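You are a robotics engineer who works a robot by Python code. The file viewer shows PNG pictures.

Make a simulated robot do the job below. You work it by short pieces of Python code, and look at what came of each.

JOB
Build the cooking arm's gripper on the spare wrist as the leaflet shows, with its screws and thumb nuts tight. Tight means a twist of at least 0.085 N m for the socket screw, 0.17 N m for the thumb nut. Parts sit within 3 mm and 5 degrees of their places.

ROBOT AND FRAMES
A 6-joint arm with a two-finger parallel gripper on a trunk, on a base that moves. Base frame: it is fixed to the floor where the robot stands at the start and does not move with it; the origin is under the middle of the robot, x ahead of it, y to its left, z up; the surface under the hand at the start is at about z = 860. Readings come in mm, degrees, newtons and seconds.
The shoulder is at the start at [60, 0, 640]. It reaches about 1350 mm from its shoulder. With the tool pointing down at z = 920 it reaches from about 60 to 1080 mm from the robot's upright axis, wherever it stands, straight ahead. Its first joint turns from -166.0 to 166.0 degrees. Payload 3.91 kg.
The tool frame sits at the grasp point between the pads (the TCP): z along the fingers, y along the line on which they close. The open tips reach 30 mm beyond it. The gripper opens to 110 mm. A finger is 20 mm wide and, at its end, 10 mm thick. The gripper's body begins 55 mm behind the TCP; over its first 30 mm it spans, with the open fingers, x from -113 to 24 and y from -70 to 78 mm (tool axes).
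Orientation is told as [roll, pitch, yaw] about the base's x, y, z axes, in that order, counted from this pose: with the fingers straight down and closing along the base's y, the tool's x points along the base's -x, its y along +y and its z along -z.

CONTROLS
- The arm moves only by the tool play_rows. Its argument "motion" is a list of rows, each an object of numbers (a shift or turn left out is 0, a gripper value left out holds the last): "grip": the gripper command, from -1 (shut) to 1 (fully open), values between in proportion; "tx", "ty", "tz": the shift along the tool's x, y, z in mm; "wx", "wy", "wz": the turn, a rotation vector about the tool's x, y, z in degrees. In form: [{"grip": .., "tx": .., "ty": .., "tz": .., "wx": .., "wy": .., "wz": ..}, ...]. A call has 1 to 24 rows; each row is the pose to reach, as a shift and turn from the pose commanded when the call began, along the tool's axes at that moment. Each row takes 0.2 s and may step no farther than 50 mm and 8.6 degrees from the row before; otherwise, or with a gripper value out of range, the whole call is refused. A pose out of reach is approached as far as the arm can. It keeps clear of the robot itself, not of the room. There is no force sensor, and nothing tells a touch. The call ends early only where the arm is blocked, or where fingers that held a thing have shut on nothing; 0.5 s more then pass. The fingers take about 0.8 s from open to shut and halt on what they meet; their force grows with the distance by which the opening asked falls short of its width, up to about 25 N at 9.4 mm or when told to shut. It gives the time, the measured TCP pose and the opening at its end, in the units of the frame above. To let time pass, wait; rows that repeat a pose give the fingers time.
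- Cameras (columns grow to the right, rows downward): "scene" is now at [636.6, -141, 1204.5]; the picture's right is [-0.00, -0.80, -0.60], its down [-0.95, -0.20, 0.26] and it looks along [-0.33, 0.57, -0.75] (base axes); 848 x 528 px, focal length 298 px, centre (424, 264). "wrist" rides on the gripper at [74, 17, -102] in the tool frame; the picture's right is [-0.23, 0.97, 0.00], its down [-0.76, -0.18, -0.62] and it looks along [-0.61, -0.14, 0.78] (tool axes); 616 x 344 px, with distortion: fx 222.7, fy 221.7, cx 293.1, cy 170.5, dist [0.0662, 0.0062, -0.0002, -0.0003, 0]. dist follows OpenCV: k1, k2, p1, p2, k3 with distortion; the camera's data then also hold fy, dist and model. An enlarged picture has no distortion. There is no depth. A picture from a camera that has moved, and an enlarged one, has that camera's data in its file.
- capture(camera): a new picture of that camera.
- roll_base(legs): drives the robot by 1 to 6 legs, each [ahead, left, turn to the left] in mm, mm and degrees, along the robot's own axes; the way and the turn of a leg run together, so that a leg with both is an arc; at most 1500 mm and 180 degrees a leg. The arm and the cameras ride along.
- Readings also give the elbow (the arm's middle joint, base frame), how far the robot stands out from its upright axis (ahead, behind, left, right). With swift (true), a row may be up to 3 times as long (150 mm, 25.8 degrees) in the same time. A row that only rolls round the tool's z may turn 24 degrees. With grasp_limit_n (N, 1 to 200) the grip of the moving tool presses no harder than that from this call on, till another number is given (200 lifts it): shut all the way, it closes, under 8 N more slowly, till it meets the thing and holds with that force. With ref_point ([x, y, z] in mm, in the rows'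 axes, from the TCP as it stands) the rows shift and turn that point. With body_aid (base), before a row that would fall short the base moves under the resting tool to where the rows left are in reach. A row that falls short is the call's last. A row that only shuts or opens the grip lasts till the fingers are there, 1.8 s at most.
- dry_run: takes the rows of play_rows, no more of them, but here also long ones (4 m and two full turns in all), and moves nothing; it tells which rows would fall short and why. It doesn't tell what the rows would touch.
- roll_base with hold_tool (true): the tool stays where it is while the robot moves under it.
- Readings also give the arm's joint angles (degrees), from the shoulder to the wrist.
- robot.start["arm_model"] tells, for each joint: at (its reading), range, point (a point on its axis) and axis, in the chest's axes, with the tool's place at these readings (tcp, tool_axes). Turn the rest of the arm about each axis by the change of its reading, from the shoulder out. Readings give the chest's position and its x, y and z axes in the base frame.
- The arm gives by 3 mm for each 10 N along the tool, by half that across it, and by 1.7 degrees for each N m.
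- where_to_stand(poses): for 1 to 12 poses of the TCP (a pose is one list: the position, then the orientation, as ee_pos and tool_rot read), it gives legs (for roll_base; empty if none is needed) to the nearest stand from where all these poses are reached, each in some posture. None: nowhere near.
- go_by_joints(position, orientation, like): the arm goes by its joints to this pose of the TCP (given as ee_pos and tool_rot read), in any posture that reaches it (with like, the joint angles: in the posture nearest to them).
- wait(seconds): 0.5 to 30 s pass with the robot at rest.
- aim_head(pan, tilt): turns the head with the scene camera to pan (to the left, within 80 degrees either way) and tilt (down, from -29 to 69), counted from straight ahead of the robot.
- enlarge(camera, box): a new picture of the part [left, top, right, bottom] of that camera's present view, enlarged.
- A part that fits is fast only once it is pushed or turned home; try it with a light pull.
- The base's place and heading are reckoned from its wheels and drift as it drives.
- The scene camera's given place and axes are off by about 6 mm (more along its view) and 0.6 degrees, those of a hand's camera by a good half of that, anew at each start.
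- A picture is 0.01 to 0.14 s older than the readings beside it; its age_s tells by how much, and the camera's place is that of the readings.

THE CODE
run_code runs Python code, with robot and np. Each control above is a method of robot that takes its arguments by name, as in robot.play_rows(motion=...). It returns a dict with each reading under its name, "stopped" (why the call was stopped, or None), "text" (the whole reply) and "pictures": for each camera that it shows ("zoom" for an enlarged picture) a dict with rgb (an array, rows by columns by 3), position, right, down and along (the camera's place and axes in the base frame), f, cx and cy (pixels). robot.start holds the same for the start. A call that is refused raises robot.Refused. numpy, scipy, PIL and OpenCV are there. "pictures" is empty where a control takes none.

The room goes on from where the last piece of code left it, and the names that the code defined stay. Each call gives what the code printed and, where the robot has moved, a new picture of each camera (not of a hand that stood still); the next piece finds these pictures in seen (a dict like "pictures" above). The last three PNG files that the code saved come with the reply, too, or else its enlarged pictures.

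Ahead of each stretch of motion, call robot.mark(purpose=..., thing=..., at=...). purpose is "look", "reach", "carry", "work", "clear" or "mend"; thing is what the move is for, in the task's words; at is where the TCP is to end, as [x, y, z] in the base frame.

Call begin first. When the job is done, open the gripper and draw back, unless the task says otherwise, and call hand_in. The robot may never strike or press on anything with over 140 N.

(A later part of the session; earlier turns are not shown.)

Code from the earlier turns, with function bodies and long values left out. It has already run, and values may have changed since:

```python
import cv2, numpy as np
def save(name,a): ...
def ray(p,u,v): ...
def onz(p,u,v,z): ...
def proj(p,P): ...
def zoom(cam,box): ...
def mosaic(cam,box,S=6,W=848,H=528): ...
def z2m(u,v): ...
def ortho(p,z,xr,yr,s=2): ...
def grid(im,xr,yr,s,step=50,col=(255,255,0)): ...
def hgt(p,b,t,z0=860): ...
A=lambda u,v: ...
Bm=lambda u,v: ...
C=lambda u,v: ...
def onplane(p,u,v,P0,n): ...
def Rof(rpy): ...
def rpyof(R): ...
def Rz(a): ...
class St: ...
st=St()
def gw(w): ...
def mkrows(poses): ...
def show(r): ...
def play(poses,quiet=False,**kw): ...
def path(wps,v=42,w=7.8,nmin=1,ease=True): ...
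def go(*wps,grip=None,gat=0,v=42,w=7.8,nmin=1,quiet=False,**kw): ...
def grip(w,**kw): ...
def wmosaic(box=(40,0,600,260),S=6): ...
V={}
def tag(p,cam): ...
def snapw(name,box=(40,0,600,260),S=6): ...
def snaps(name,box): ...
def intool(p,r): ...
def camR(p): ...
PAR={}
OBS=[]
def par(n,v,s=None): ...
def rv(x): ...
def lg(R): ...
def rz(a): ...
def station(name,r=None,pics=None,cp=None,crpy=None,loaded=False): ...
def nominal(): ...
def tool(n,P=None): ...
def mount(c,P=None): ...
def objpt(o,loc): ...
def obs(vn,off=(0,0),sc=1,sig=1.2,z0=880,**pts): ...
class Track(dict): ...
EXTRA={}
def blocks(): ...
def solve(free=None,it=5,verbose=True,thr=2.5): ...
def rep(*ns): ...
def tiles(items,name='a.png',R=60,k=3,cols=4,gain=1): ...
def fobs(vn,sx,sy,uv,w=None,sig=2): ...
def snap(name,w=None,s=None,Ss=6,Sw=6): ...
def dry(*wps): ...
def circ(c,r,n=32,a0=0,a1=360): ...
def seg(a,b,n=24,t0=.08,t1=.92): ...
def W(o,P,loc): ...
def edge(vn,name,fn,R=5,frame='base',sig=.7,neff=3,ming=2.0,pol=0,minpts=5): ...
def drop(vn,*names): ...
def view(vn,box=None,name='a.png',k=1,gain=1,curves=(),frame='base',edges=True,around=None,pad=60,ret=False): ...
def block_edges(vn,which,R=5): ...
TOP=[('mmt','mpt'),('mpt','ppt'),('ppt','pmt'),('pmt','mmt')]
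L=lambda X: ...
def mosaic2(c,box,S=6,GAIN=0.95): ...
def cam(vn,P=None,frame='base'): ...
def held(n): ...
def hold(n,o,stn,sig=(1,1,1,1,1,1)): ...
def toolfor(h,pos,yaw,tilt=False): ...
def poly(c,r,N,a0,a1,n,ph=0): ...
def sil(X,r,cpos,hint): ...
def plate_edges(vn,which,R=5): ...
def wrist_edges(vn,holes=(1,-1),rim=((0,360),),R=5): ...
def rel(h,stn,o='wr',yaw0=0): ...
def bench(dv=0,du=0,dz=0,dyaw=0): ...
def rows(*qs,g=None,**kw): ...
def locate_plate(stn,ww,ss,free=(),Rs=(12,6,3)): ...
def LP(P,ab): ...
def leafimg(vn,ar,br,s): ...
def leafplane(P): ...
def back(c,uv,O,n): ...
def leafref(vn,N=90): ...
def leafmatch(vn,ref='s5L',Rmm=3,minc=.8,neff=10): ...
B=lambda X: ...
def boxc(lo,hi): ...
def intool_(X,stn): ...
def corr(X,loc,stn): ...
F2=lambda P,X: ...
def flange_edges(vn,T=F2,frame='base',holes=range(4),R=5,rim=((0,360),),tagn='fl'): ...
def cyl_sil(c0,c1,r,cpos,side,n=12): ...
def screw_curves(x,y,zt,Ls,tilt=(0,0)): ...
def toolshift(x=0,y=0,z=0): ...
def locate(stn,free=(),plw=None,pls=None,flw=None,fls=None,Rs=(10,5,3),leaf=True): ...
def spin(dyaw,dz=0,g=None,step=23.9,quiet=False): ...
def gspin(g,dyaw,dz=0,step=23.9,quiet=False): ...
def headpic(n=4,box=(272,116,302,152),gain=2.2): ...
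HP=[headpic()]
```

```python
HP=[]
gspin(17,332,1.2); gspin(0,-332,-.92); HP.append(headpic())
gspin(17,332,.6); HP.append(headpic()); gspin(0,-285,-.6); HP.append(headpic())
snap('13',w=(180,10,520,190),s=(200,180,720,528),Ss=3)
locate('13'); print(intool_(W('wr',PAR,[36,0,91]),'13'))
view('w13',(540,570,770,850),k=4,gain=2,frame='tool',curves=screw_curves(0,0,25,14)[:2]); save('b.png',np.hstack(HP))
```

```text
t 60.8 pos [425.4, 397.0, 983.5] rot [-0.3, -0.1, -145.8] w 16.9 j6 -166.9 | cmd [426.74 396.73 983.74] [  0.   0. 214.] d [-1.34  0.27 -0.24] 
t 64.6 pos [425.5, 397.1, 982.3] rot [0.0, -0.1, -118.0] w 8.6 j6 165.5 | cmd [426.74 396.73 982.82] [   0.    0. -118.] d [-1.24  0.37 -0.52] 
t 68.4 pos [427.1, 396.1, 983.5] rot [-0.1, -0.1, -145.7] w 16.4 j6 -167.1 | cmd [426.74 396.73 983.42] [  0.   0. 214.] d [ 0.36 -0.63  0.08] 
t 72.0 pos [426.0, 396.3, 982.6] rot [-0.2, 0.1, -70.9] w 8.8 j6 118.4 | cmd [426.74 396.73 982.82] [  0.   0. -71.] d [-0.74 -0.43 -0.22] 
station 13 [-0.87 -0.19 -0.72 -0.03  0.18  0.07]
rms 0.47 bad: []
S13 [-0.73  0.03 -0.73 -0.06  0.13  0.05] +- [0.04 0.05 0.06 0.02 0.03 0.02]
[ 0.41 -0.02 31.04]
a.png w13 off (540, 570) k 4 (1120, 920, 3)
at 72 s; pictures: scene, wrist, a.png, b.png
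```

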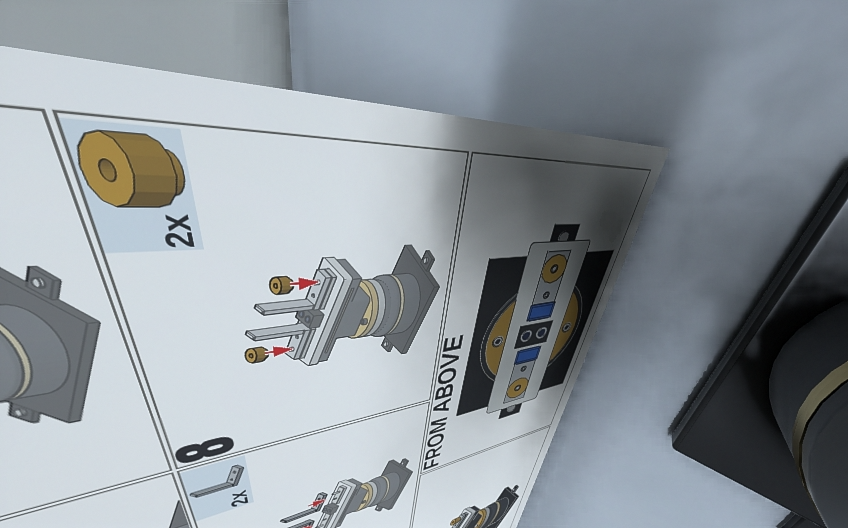

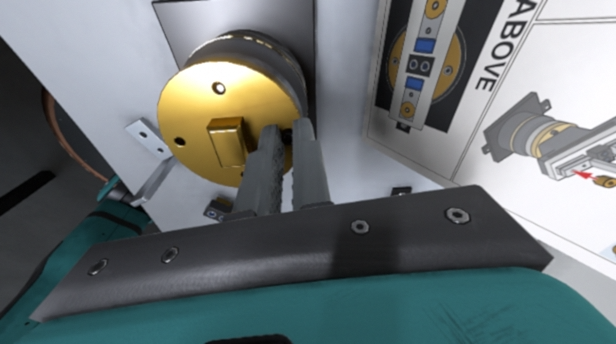

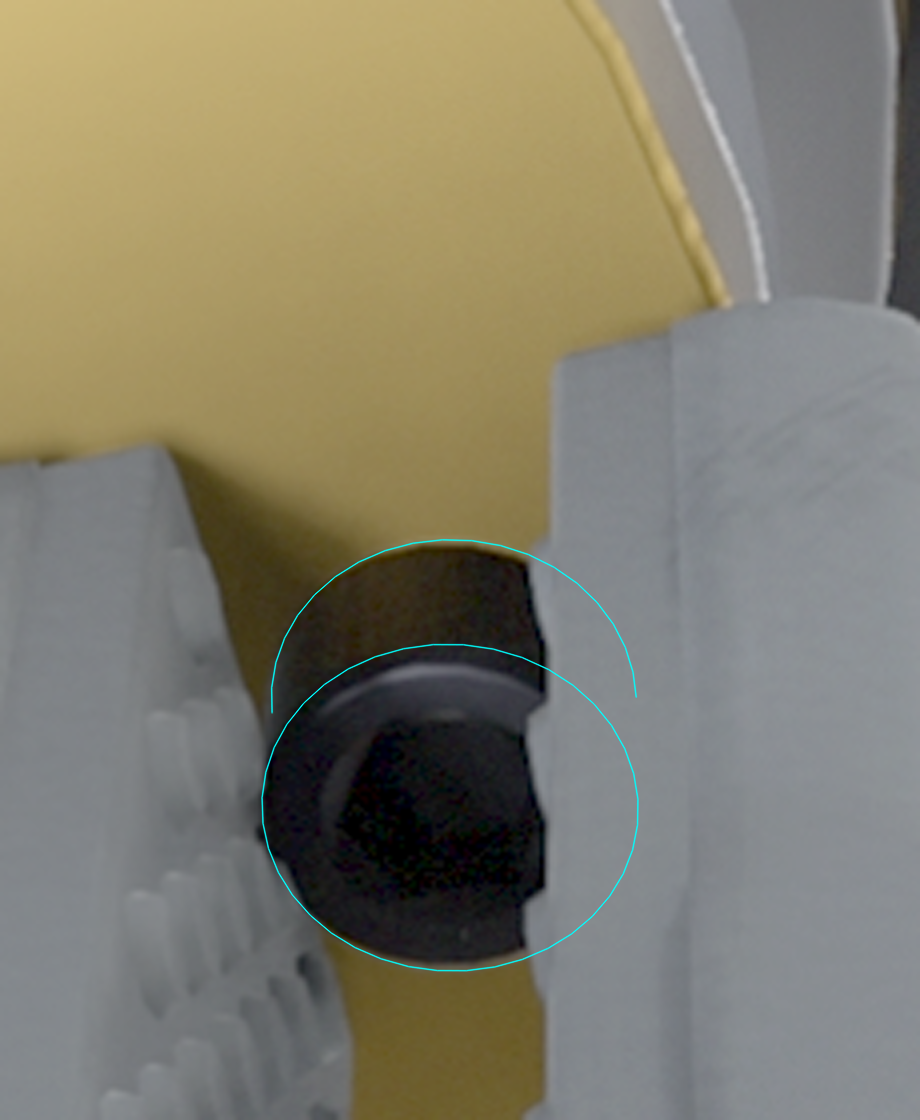

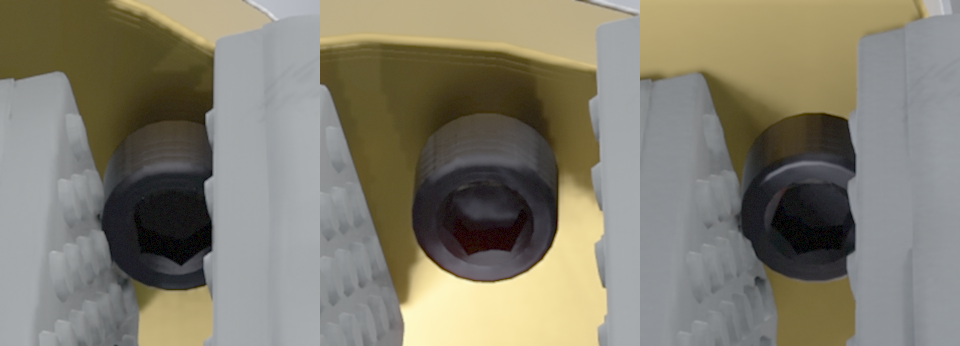

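```python
spin(-40,step=10); HP.append(headpic())
snap('14',w=(180,10,520,190),s=(300,240,720,528),Ss=3)
locate('14'); print(intool_(W('wr',PAR,[36,0,91]),'14'))
save('b.png',cv2.resize(np.hstack(HP[1:]),None,fx=1.8,fy=1.8,interpolation=cv2.INTER_CUBIC))
```

```text
t 73.3 pos [426.1, 398.1, 981.8] rot [0.3, -0.2, -110.9] w 8.8 j6 158.7 | cmd [426.74 396.73 982.82] [   0.    0. -111.] d [-0.64  1.37 -1.02] 
station 14 [-0.72  0.67 -1.25 -0.26 -0.22  0.04]
rms 0.31 bad: []
S14 [-0.84  0.66 -0.89 -0.24 -0.18 -0.  ] +- [0.06 0.09 0.08 0.04 0.04 0.04]
[-0.21 -0.14 30.88]
at 73 s; pictures: scene, wrist, b.png
```

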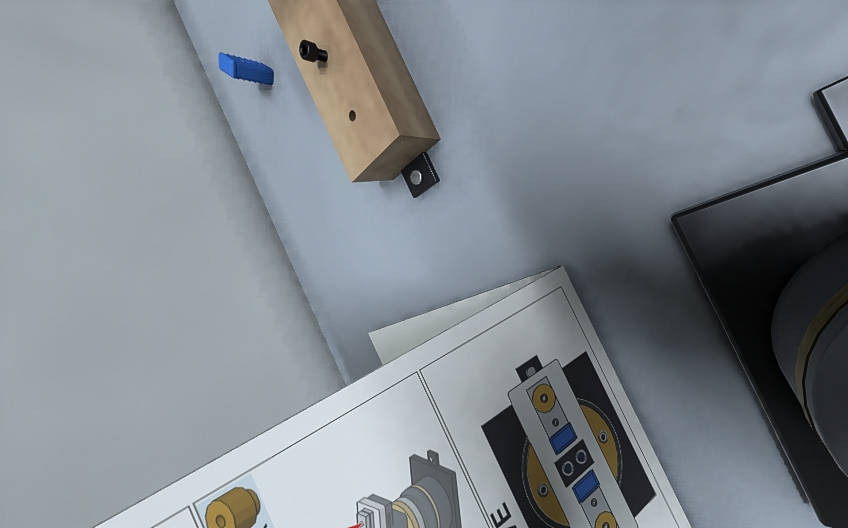

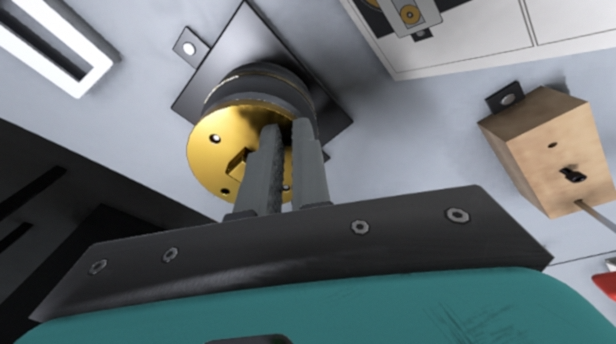

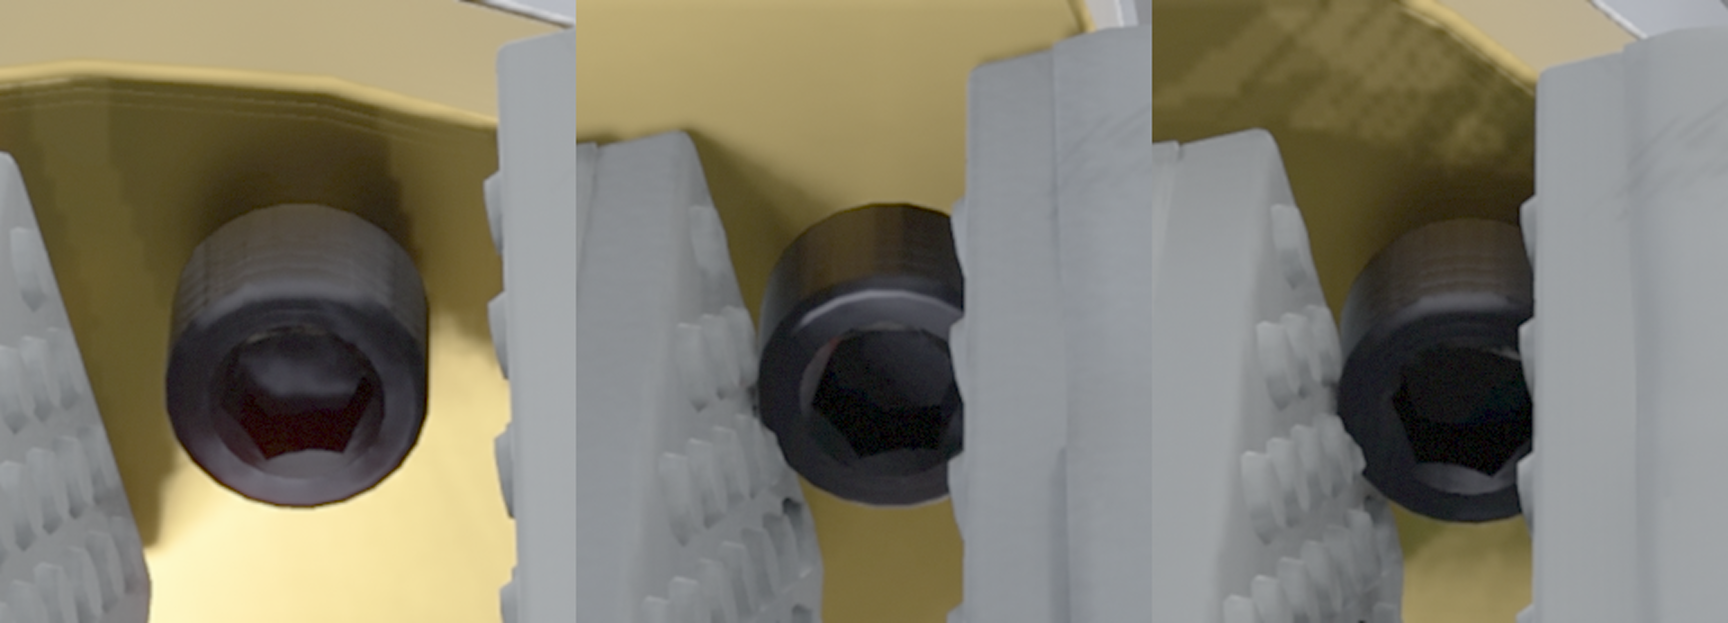

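```python
def freeze(*stns):
    for s in stns:
        vs=[k for k,v in V.items() if v.get('stn')==s]
        for k in list(EXTRA):
            if isinstance(k,tuple) and k[1] in vs: EXTRA.pop(k)
        OBS[:]=[o for o in OBS if o[0] not in vs]
freeze('10','11','12','13','14','6')
robot.mark(purpose='clear',thing='socket screw',at=[427,397,1020])
grip(20)
X=PAR['Xscr1']; robot.mark(purpose='reach',thing='socket screw',at=[float(X[0]),float(X[1]),936])
x,y=st.p[:2]; T=X+[1.5,-.7,23.5]
r=go([x,y,1020,-108],[480,295,1050,-15],[575,200,1025,80],[T[0],T[1],975,100.65],[T[0],T[1],T[2],100.65],w=8.3)
snap('15',w=(190,0,350,180))
for R in(12,6,3): block_edges('w15',TOP[:3],R); solve(['S15'],verbose=R==3)
rep('S15'); print(intool_(X,'15')); view('w15',(470,650,720,950),k=3,gain=2,frame='tool',curves=screw_curves(0,0,23.4,14)[:2])
```

```text
t 74.3 pos [425.7, 398.5, 981.8] rot [0.3, -0.3, -111.0] w 20.1 j6 158.8 | cmd [426.74 396.73 982.82] [   0.    0. -111.] d [-1.04  1.77 -1.02] 
t 81.3 pos [601.7, 190.3, 935.5] rot [0.1, 0.0, 100.5] w 20.2 j6 -81.2 | cmd [602.47 190.3  936.44] [  0.     0.   100.65] d [-0.77  0.   -0.94] 
station 15 [-0.37 -0.01 -0.36 -0.05  0.09 -0.08]
rms 1.71 bad: []
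S15 [-0.22  0.02 -0.38 -0.05  0.09 -0.1 ] +- [0.09 0.34 0.2  0.07 0.07 0.06]
[-0.92  1.1  23.13]
a.png w15 off (470, 650) k 3 (900, 750, 3)
at 81 s; pictures: scene, wrist, a.png
```

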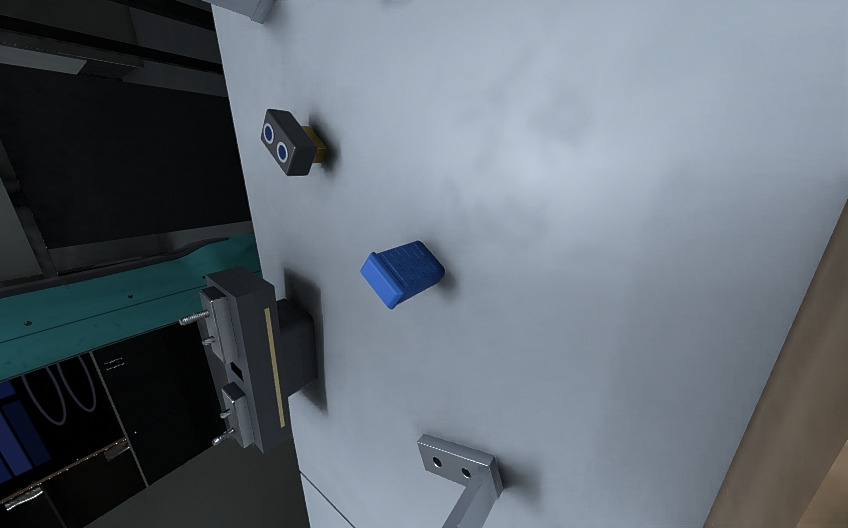

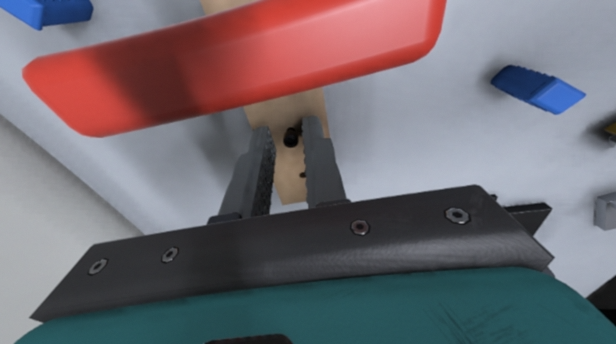

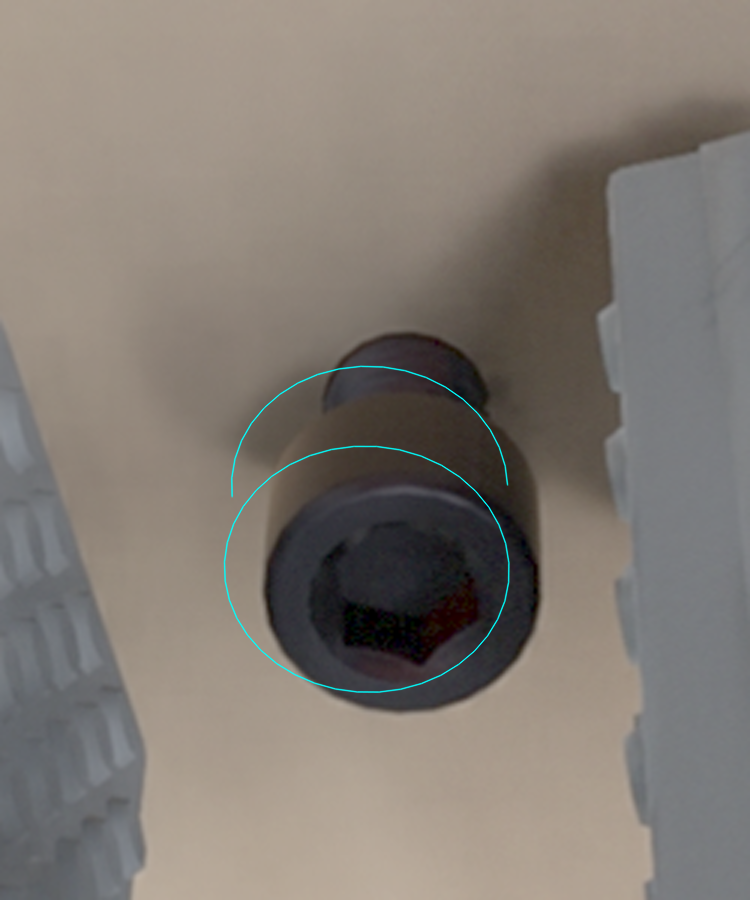

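```python
freeze('15')
q=toolshift(-.9,1.1,-.2)
play([(q[:3],q[3:],None),(q[:3],q[3:],-1)]); HP=[headpic()]
Hm=W('wr',PAR,[-36,0,91])
robot.mark(purpose='carry',thing='socket screw',at=[float(Hm[0]),float(Hm[1]),986])
x,y=st.p[:2]; a=st.rpy[2]
r=go([x,y,950,a],[x,y,985,a],[520,265,1035,150],[385,365,1035,207],[Hm[0]+.8,Hm[1]-.6,1003,219],w=8.3); HP.append(headpic())
snap('16',w=(160,0,420,200),s=(400,0,848,528),Ss=3)
locate('16',flw=((-50,10),(130,200)),fls=((-260,-150),))
print(intool_(W('wr',PAR,[-36,0,82]),'16'),intool_(F2(PAR,[0,36,9]),'16'))
view('w16',(660,630,890,910),k=4,gain=2,frame='tool',curves=screw_curves(0,0,23.4,14)+[intool_(X,'16') for X in F2(PAR,circ([0,36,8.8],3.5,20))]); view('w16',name='b.png',k=.7); save('c.png',np.hstack(HP))
```

```text
t 82.0 pos [601.7, 190.6, 935.6] rot [0.1, 0.1, 100.4] w 8.8 j6 -81.1 | cmd [601.22 190.98 936.64] [  0.     0.   100.65] d [ 0.48 -0.38 -1.04] 
t 86.1 pos [356.5, 383.7, 1000.6] rot [0.1, 0.0, -141.0] w 8.7 j6 -166.4 | cmd [ 355.83  383.21 1003.  ] [  0.   0. 219.] d [ 0.67  0.49 -2.4 ] 
station 16 [ 0.08  0.59 -2.19 -0.11  0.01  0.01]
rms 1.33 bad: []
S16 [-0.63  0.76 -1.98 -0.11  0.04  0.05] +- [0.16 0.09 0.14 0.05 0.05 0.04]
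[-0.13 -0.05 58.97] [-0.6  -0.46 50.12]
a.png w16 off (660, 630) k 4 (1120, 920, 3)
b.png w16 off (0, 0) k 0.7 (840, 1092, 3)
at 86 s; pictures: scene, wrist, a.png, b.png, c.png
```

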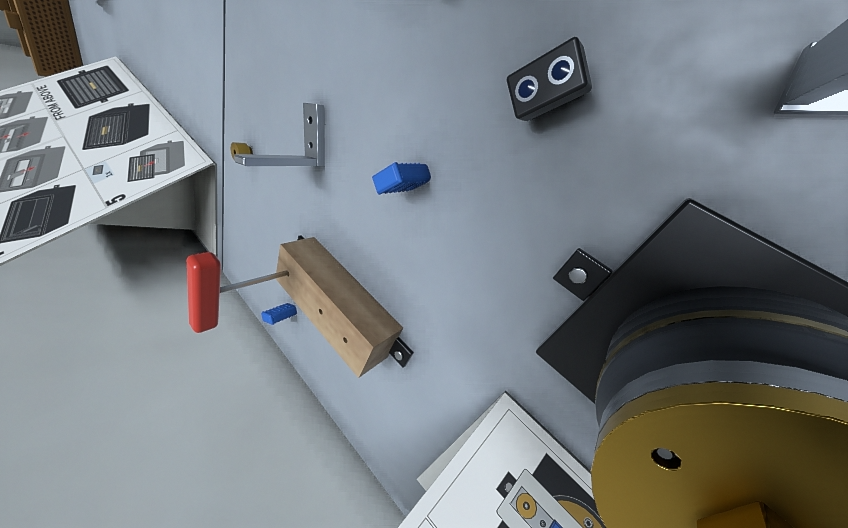

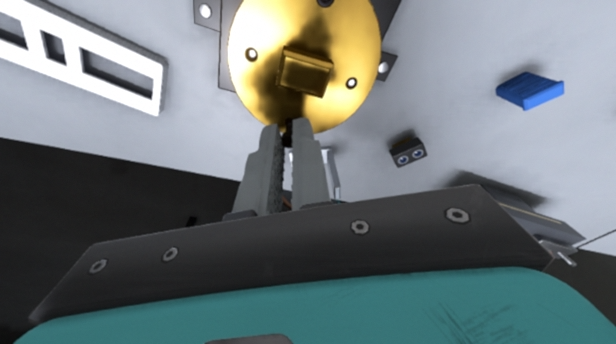

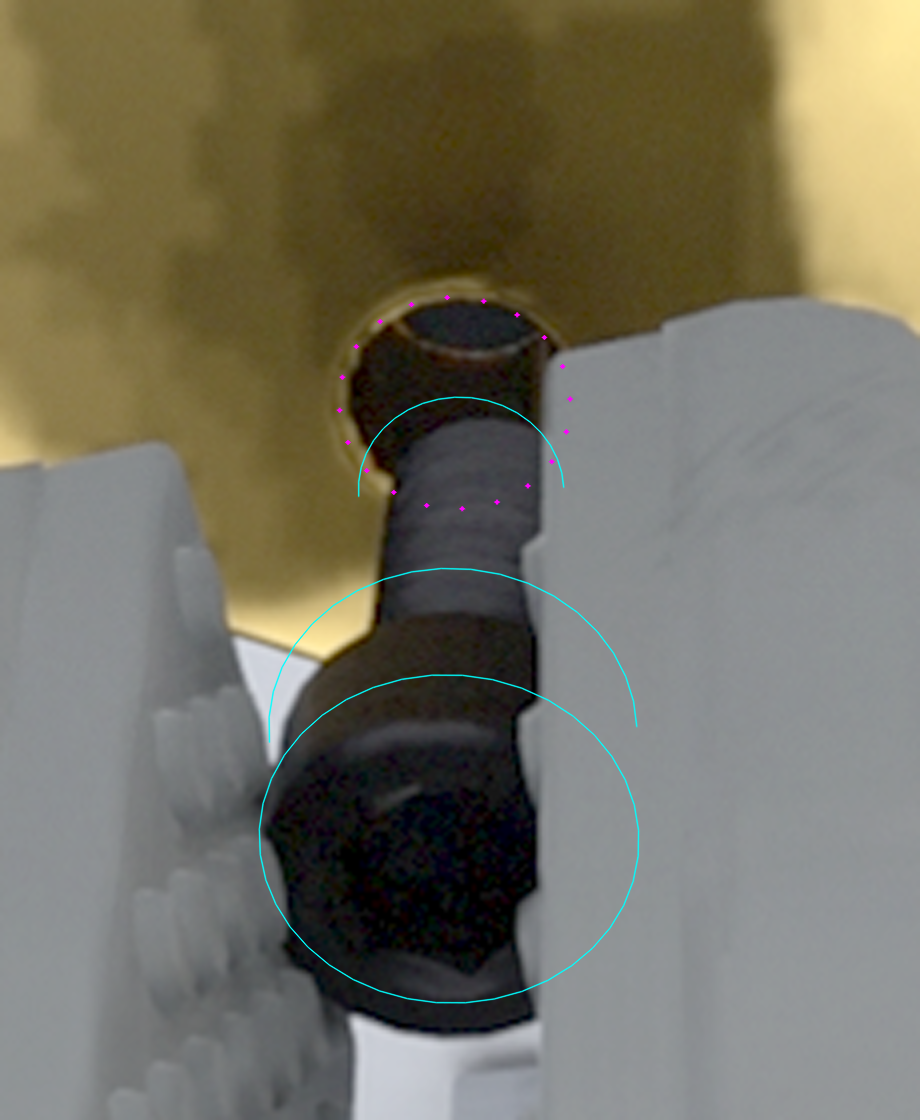

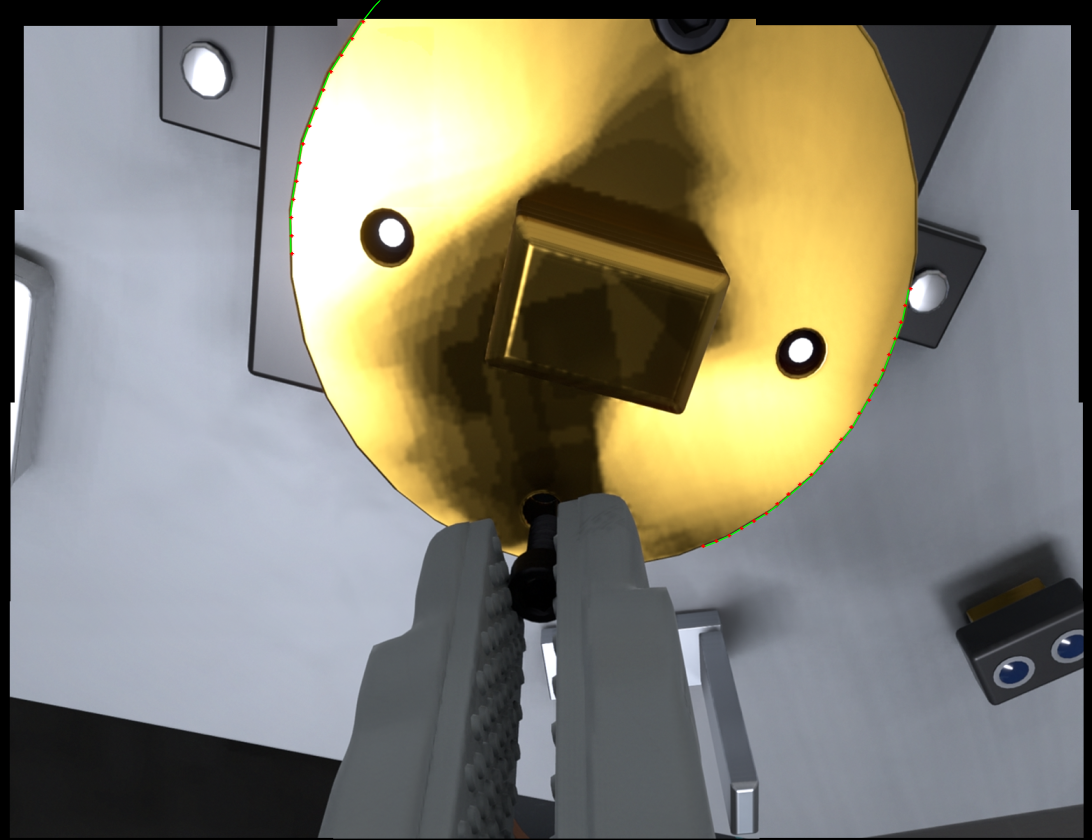

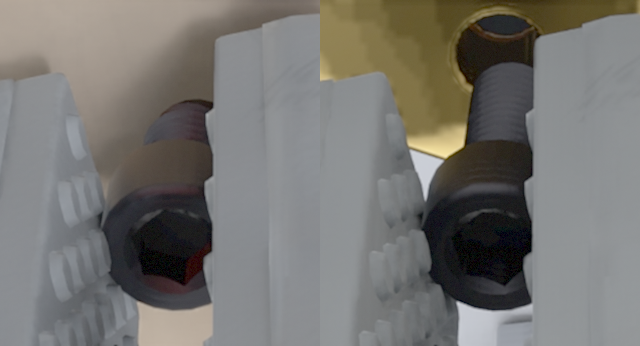

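```python
r=rows(toolshift(.45,-1,2),toolshift(.45,-1,4.5),toolshift(.45,-1,8),toolshift(.65,-.7,12),toolshift(.7,-.5,15),toolshift(.7,-.4,17))
snap('17',w=(160,0,420,170),s=(400,180,848,528),Ss=3)
locate('17',flw=((-50,60),(130,230)),fls=((-260,-150),),pls=[('u',-1,.03,.35),('u',-1,.65,.97),('v',1,.03,.2)])
print(intool_(W('wr',PAR,[-36,0,91]),'17'))
view('w17',(660,630,890,910),k=4,gain=2,frame='tool',curves=screw_curves(0,0,23.4,14)[:2])
```

```text
t 87.7 pos [354.5, 384.5, 985.9] rot [0.1, -0.1, -141.0] w 8.8 j6 -166.5 | cmd [356.12 383.96 986.  ] [  0.   0. 219.] d [-1.62  0.54 -0.1 ] 
station 17 [-0.64  0.33 -0.59 -0.17  0.09 -0.  ]
rms 0.92 bad: []
S17 [-0.63  0.29 -1.18 -0.16  0.06 -0.03] +- [0.12 0.08 0.12 0.04 0.04 0.03]
[-0.55  0.   33.77]
a.png w17 off (660, 630) k 4 (1120, 920, 3)
at 88 s; pictures: scene, wrist, a.png
```

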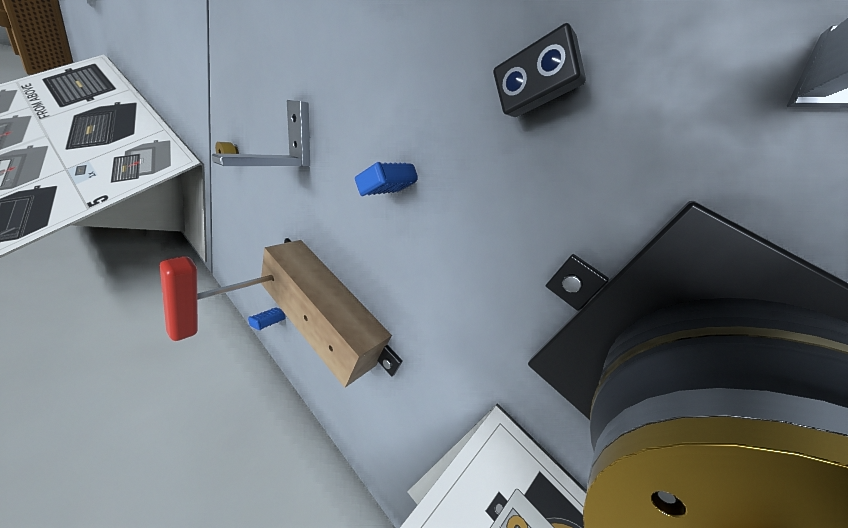

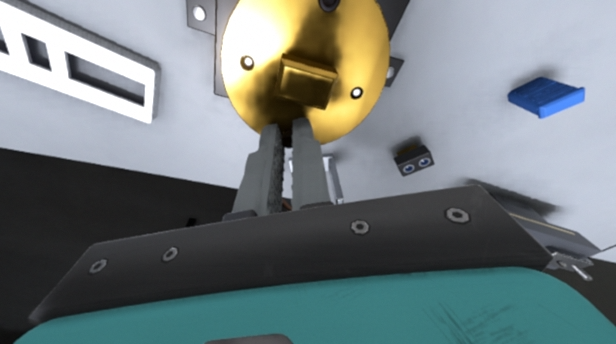

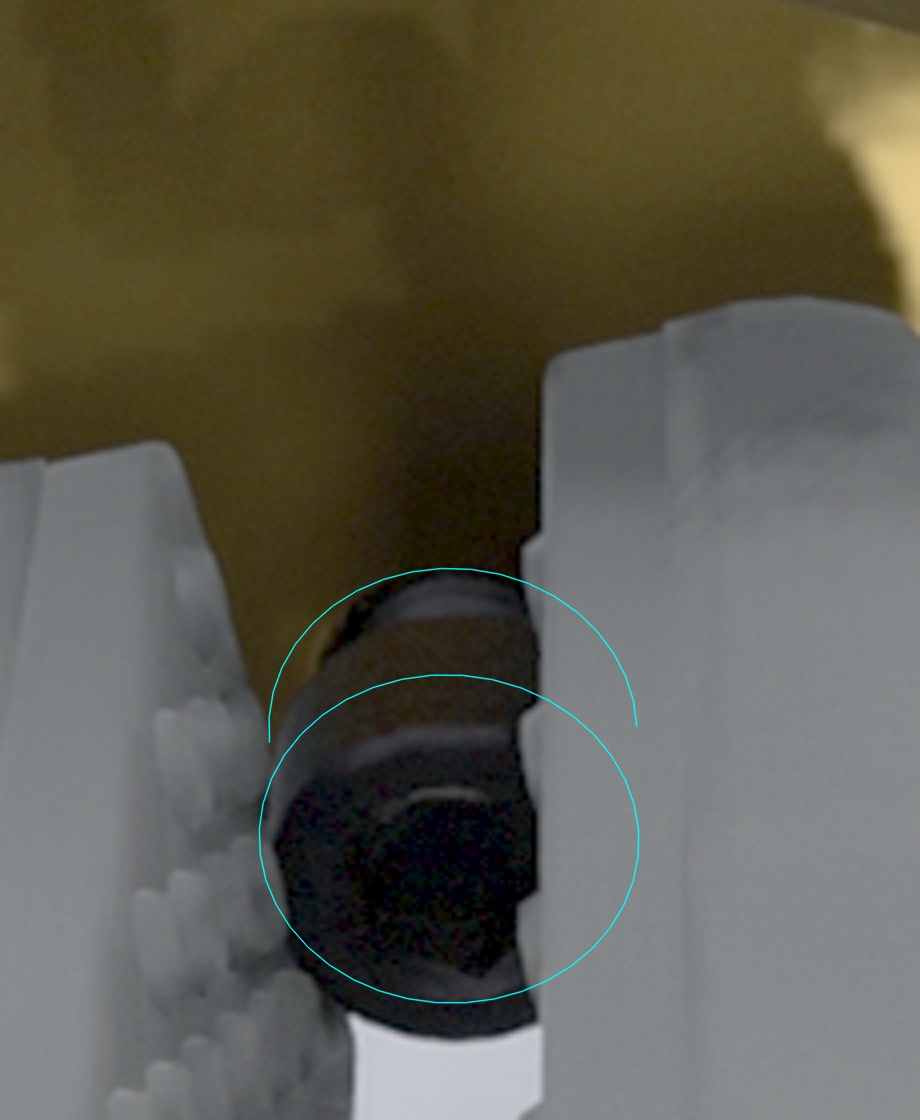

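```python
freeze('16','17')
def gspin(g,dyaw,dz=0,step=23.9,quiet=False,dxy=(0,0)):
    n=int(np.ceil(abs(dyaw)/step)); mot=[] if g is None else [{'grip':gw(g)}]; d=np.array([dxy[0],dxy[1],dz],float); t=Rof(st.rpy).T@d
    for i in range(1,n+1):
        m={'wz':float(-dyaw*i/n)}
        for k,x in zip(('tx','ty','tz'),t):
            if abs(x)>1e-6: m[k]=float(x*i/n)
        mot.append(m)
    r=robot.play_rows(motion=mot); st.last=r; st.p=st.p+d; st.rpy=st.rpy+[0,0,dyaw]
    if r['stopped']: print(r['text']); raise RuntimeError('stopped')
    if not quiet: show(r)
    return r
robot.mark(purpose='work',thing='socket screw',at=[float(x) for x in st.p])
HP=[headpic()]
gspin(None,-332,-1.2,dxy=(Rof(st.rpy)@[-.5,0,0])[:2]); HP.append(headpic())
snap('18',w=(160,0,420,170),s=(300,180,848,528),Ss=3)
locate('18',flw=((-20,60),(130,230)))
print(intool_(W('wr',PAR,[-36,0,91]),'18')); save('a.png',np.hstack(HP))
```

```text
t 90.9 pos [354.8, 384.7, 984.3] rot [0.0, -0.1, -112.9] w 8.7 j6 165.6 | cmd [355.73 383.64 984.8 ] [   0.    0. -113.] d [-0.93  1.06 -0.5 ] 
station 18 [-0.5   0.79 -0.41 -0.08 -0.01  0.08]
rms 0.78 bad: []
S18 [-0.46  1.01 -0.71 -0.11 -0.   -0.01] +- [0.12 0.09 0.14 0.04 0.05 0.03]
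[-0.82  0.07 33.05]
at 91 s; pictures: scene, wrist, a.png
```

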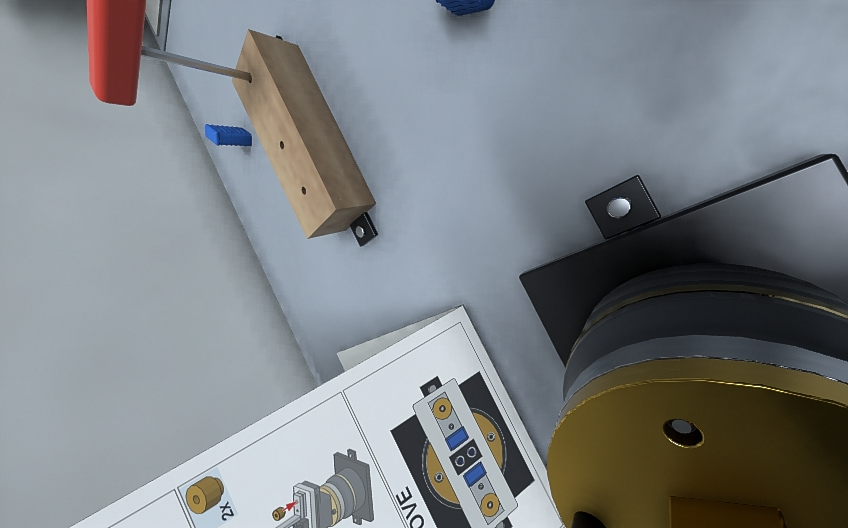

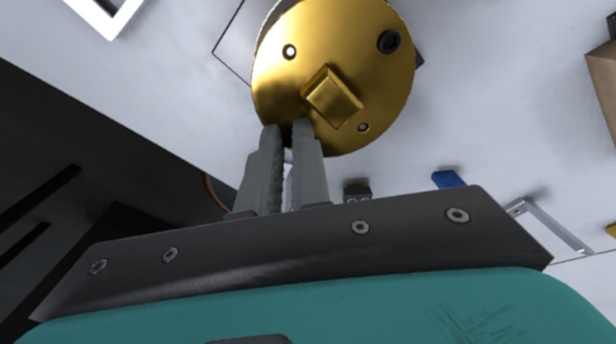

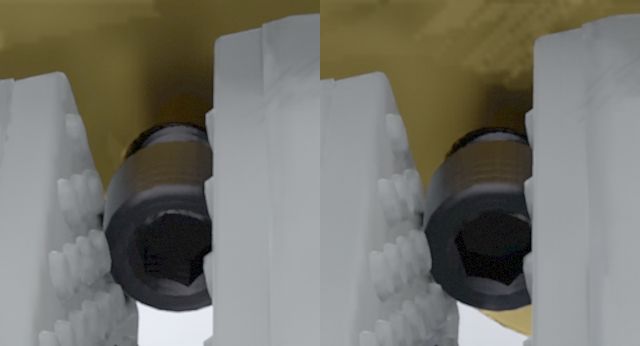

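```python
freeze('18'); HP=[]
for up in(.2,.6,.92,.92):
    gspin(17,332,up,quiet=True); gspin(0,-332,-.92); HP.append(headpic())
gspin(17,332,.7); HP.append(headpic()); gspin(0,-285,-.7); HP.append(headpic())
snap('19',w=(160,0,520,190),s=(200,180,848,528),Ss=3)
locate('19',flw=((-100,60),(190,260)))
X=intool_(W('wr',PAR,[-36,0,91]),'19'); print(X); save('b.png',np.hstack(HP))
view('w19',(660,630,890,910),k=4,gain=2,frame='tool',curves=screw_curves(X[0],X[1],X[2]-6,14)[:2])
```

```text
t 98.5 pos [355.7, 383.9, 982.7] rot [0.2, -0.1, -113.2] w 8.9 j6 165.9 | cmd [355.73 383.64 984.08] [   0.    0. -113.] d [-0.03  0.26 -1.38] 
t 106.2 pos [354.5, 381.9, 982.4] rot [0.2, -0.1, -113.4] w 8.4 j6 166.0 | cmd [355.73 383.64 983.76] [   0.    0. -113.] d [-1.23 -1.74 -1.36] 
t 113.8 pos [355.2, 383.5, 983.4] rot [0.1, -0.1, -113.4] w 9.2 j6 165.9 | cmd [355.73 383.64 983.76] [   0.    0. -113.] d [-0.53 -0.14 -0.36] 
t 121.6 pos [355.7, 384.1, 983.4] rot [0.0, 0.2, -112.9] w 8.1 j6 165.5 | cmd [355.73 383.64 983.76] [   0.    0. -113.] d [-0.03  0.46 -0.36] 
t 125.4 pos [355.5, 384.7, 983.3] rot [0.0, -0.2, -140.9] w 17.5 j6 -166.4 | cmd [355.73 383.64 984.46] [  0.   0. 219.] d [-0.23  1.06 -1.16] 
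t 129.2 pos [356.3, 383.5, 982.8] rot [-0.3, 0.1, -65.9] w 8.9 j6 118.2 | cmd [355.73 383.64 983.76] [  0.   0. -66.] d [ 0.57 -0.14 -0.96] 
station 19 [-0.21 -0.11 -0.95 -0.02  0.32  0.14]
rms 1.38 bad: []
S19 [-0.43 -0.11 -0.96 -0.02  0.25  0.12] +- [0.06 0.09 0.12 0.02 0.04 0.02]
[ 0.31 -0.01 31.75]
a.png w19 off (660, 630) k 4 (1120, 920, 3)
at 129 s; pictures: scene, wrist, b.png, a.png
```

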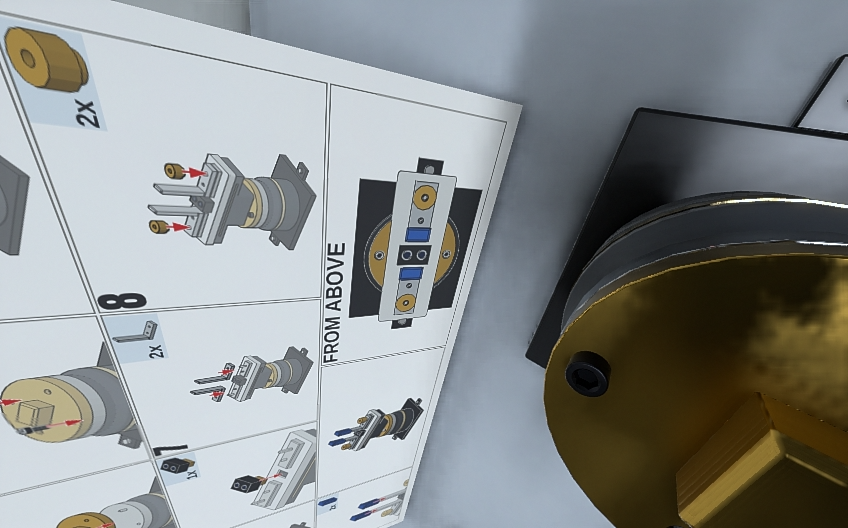

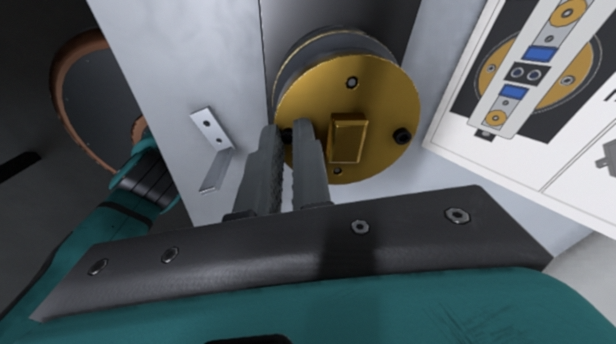

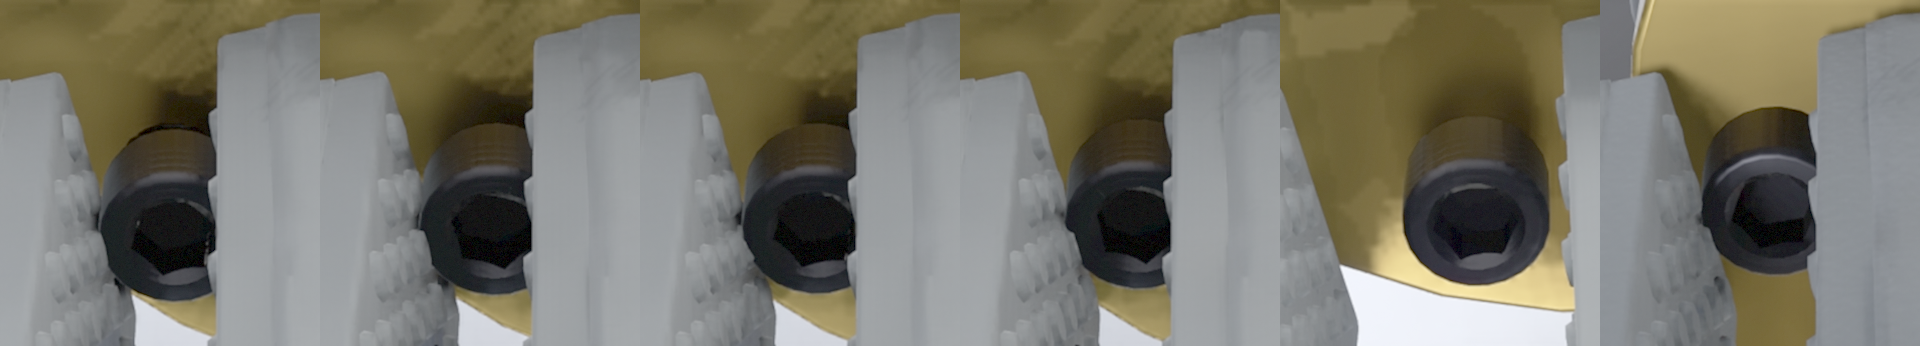

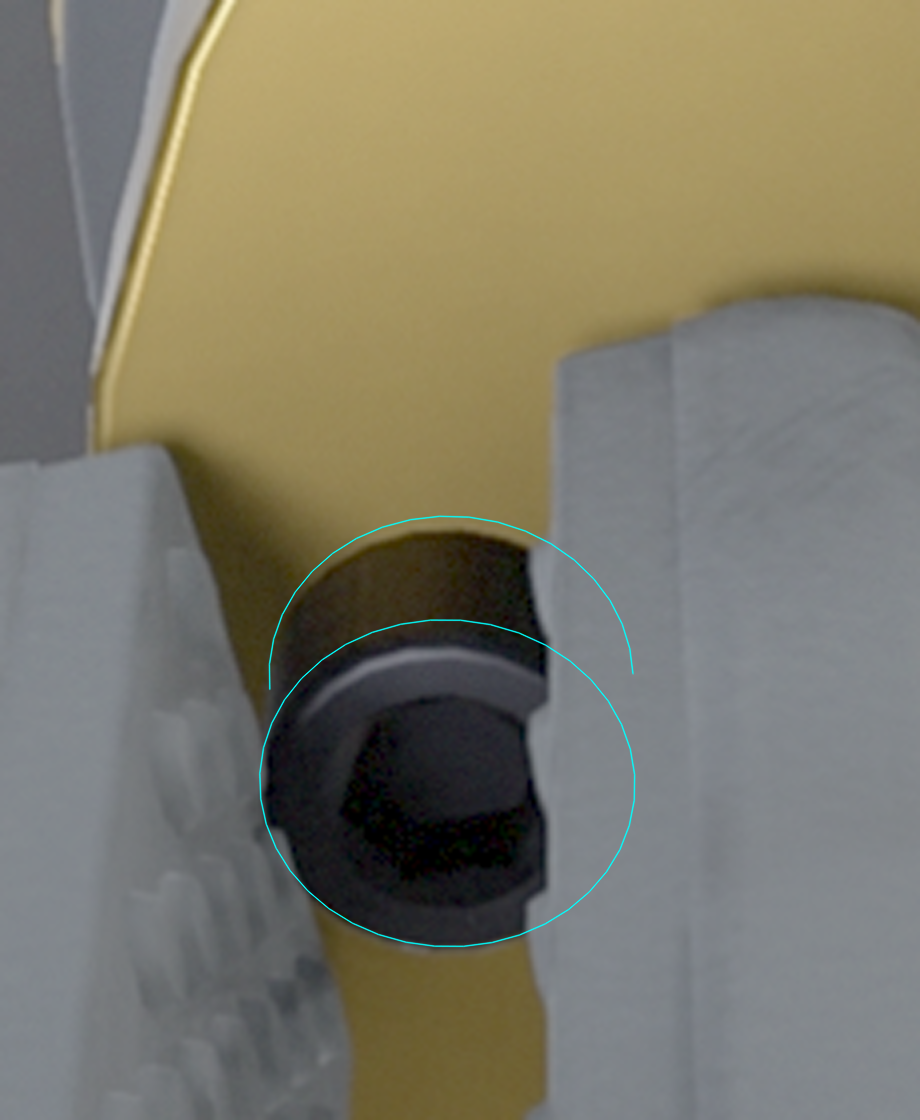

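```python
V['s19L']=tag(mosaic2('scene',(0,0,440,528),3),'scene'); V['s19L']['stn']='19'
HP=HP[-1:]
gspin(None,-40,step=13.5); HP.append(headpic())
robot.mark(purpose='clear',thing='socket screw',at=[356,384,1020])
grip(20); HP.append(headpic())
snap('20',w=(160,0,440,170),s=(300,180,848,528),Ss=3)
locate('20',flw=((-20,60),(130,230)))
def avgzoom(name,stn,X,n=6,camn='wrist'):
    base=robot.capture(camera=camn)['pictures'][camn]; ref=[k for k,v in V.items() if v.get('stn')==stn and v['cam']==camn][0]
    c=cam(ref); b=dict(base); b.update({k:c[k] for k in('position','right','down','along')}); u,v=proj(b,X)
    zs=[zoom(camn,[max(u-18,0),max(v-18,0),u+18,v+18]) for i in range(n)]; z=dict(zs[0]); z['rgb']=np.mean([q['rgb'] for q in zs],0).astype(np.uint8)
    V[name]=tag(z,camn); V[name]['stn']=stn
def topview(vn,X,half=6.5,s=40,gain=2.2,yaw=0):
    g=np.arange(half,-half,-1/s); A_,B_=np.meshgrid(g,g,indexing='ij'); uv=proj(cam(vn),np.array(X)+np.stack([A_,B_,0*A_],-1)@rz(yaw).T).astype(np.float32)
    im=cv2.remap(V[vn]['rgb'],uv[...,0],uv[...,1],cv2.INTER_CUBIC).astype(float); return np.clip(255*(im/90)**(1/gain),0,255).astype(np.uint8)
Xp,Xm=W('wr',PAR,[36,0,96.7]),W('wr',PAR,[-36,0,96.7])
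avgzoom('hp20','20',Xp); avgzoom('hm20','20',Xm)
save('a.png',np.hstack([topview('hp20',Xp),topview('hm20',Xm),topview('w19',Xp)])); save('b.png',np.hstack(HP)); save('c.png',leafimg('s19L',(-330,10),(-5,240),4.5))
```

```text
t 130.3 pos [356.1, 385.6, 984.0] rot [0.0, 0.0, -105.9] w 8.6 j6 158.5 | cmd [355.73 383.64 983.76] [   0.    0. -106.] d [0.37 1.96 0.24] 
t 131.3 pos [356.3, 385.7, 984.4] rot [-0.1, 0.0, -106.0] w 20.9 j6 158.5 | cmd [355.73 383.64 983.76] [   0.    0. -106.] d [0.57 2.06 0.64] 
station 20 [-0.08  1.49 -0.34  0.06  0.06  0.01]
rms 0.74 bad: []
S20 [-0.27  1.26 -0.38  0.02  0.06 -0.04] +- [0.11 0.09 0.14 0.04 0.04 0.03]
at 131 s; pictures: scene, wrist, a.png, b.png, c.png
```

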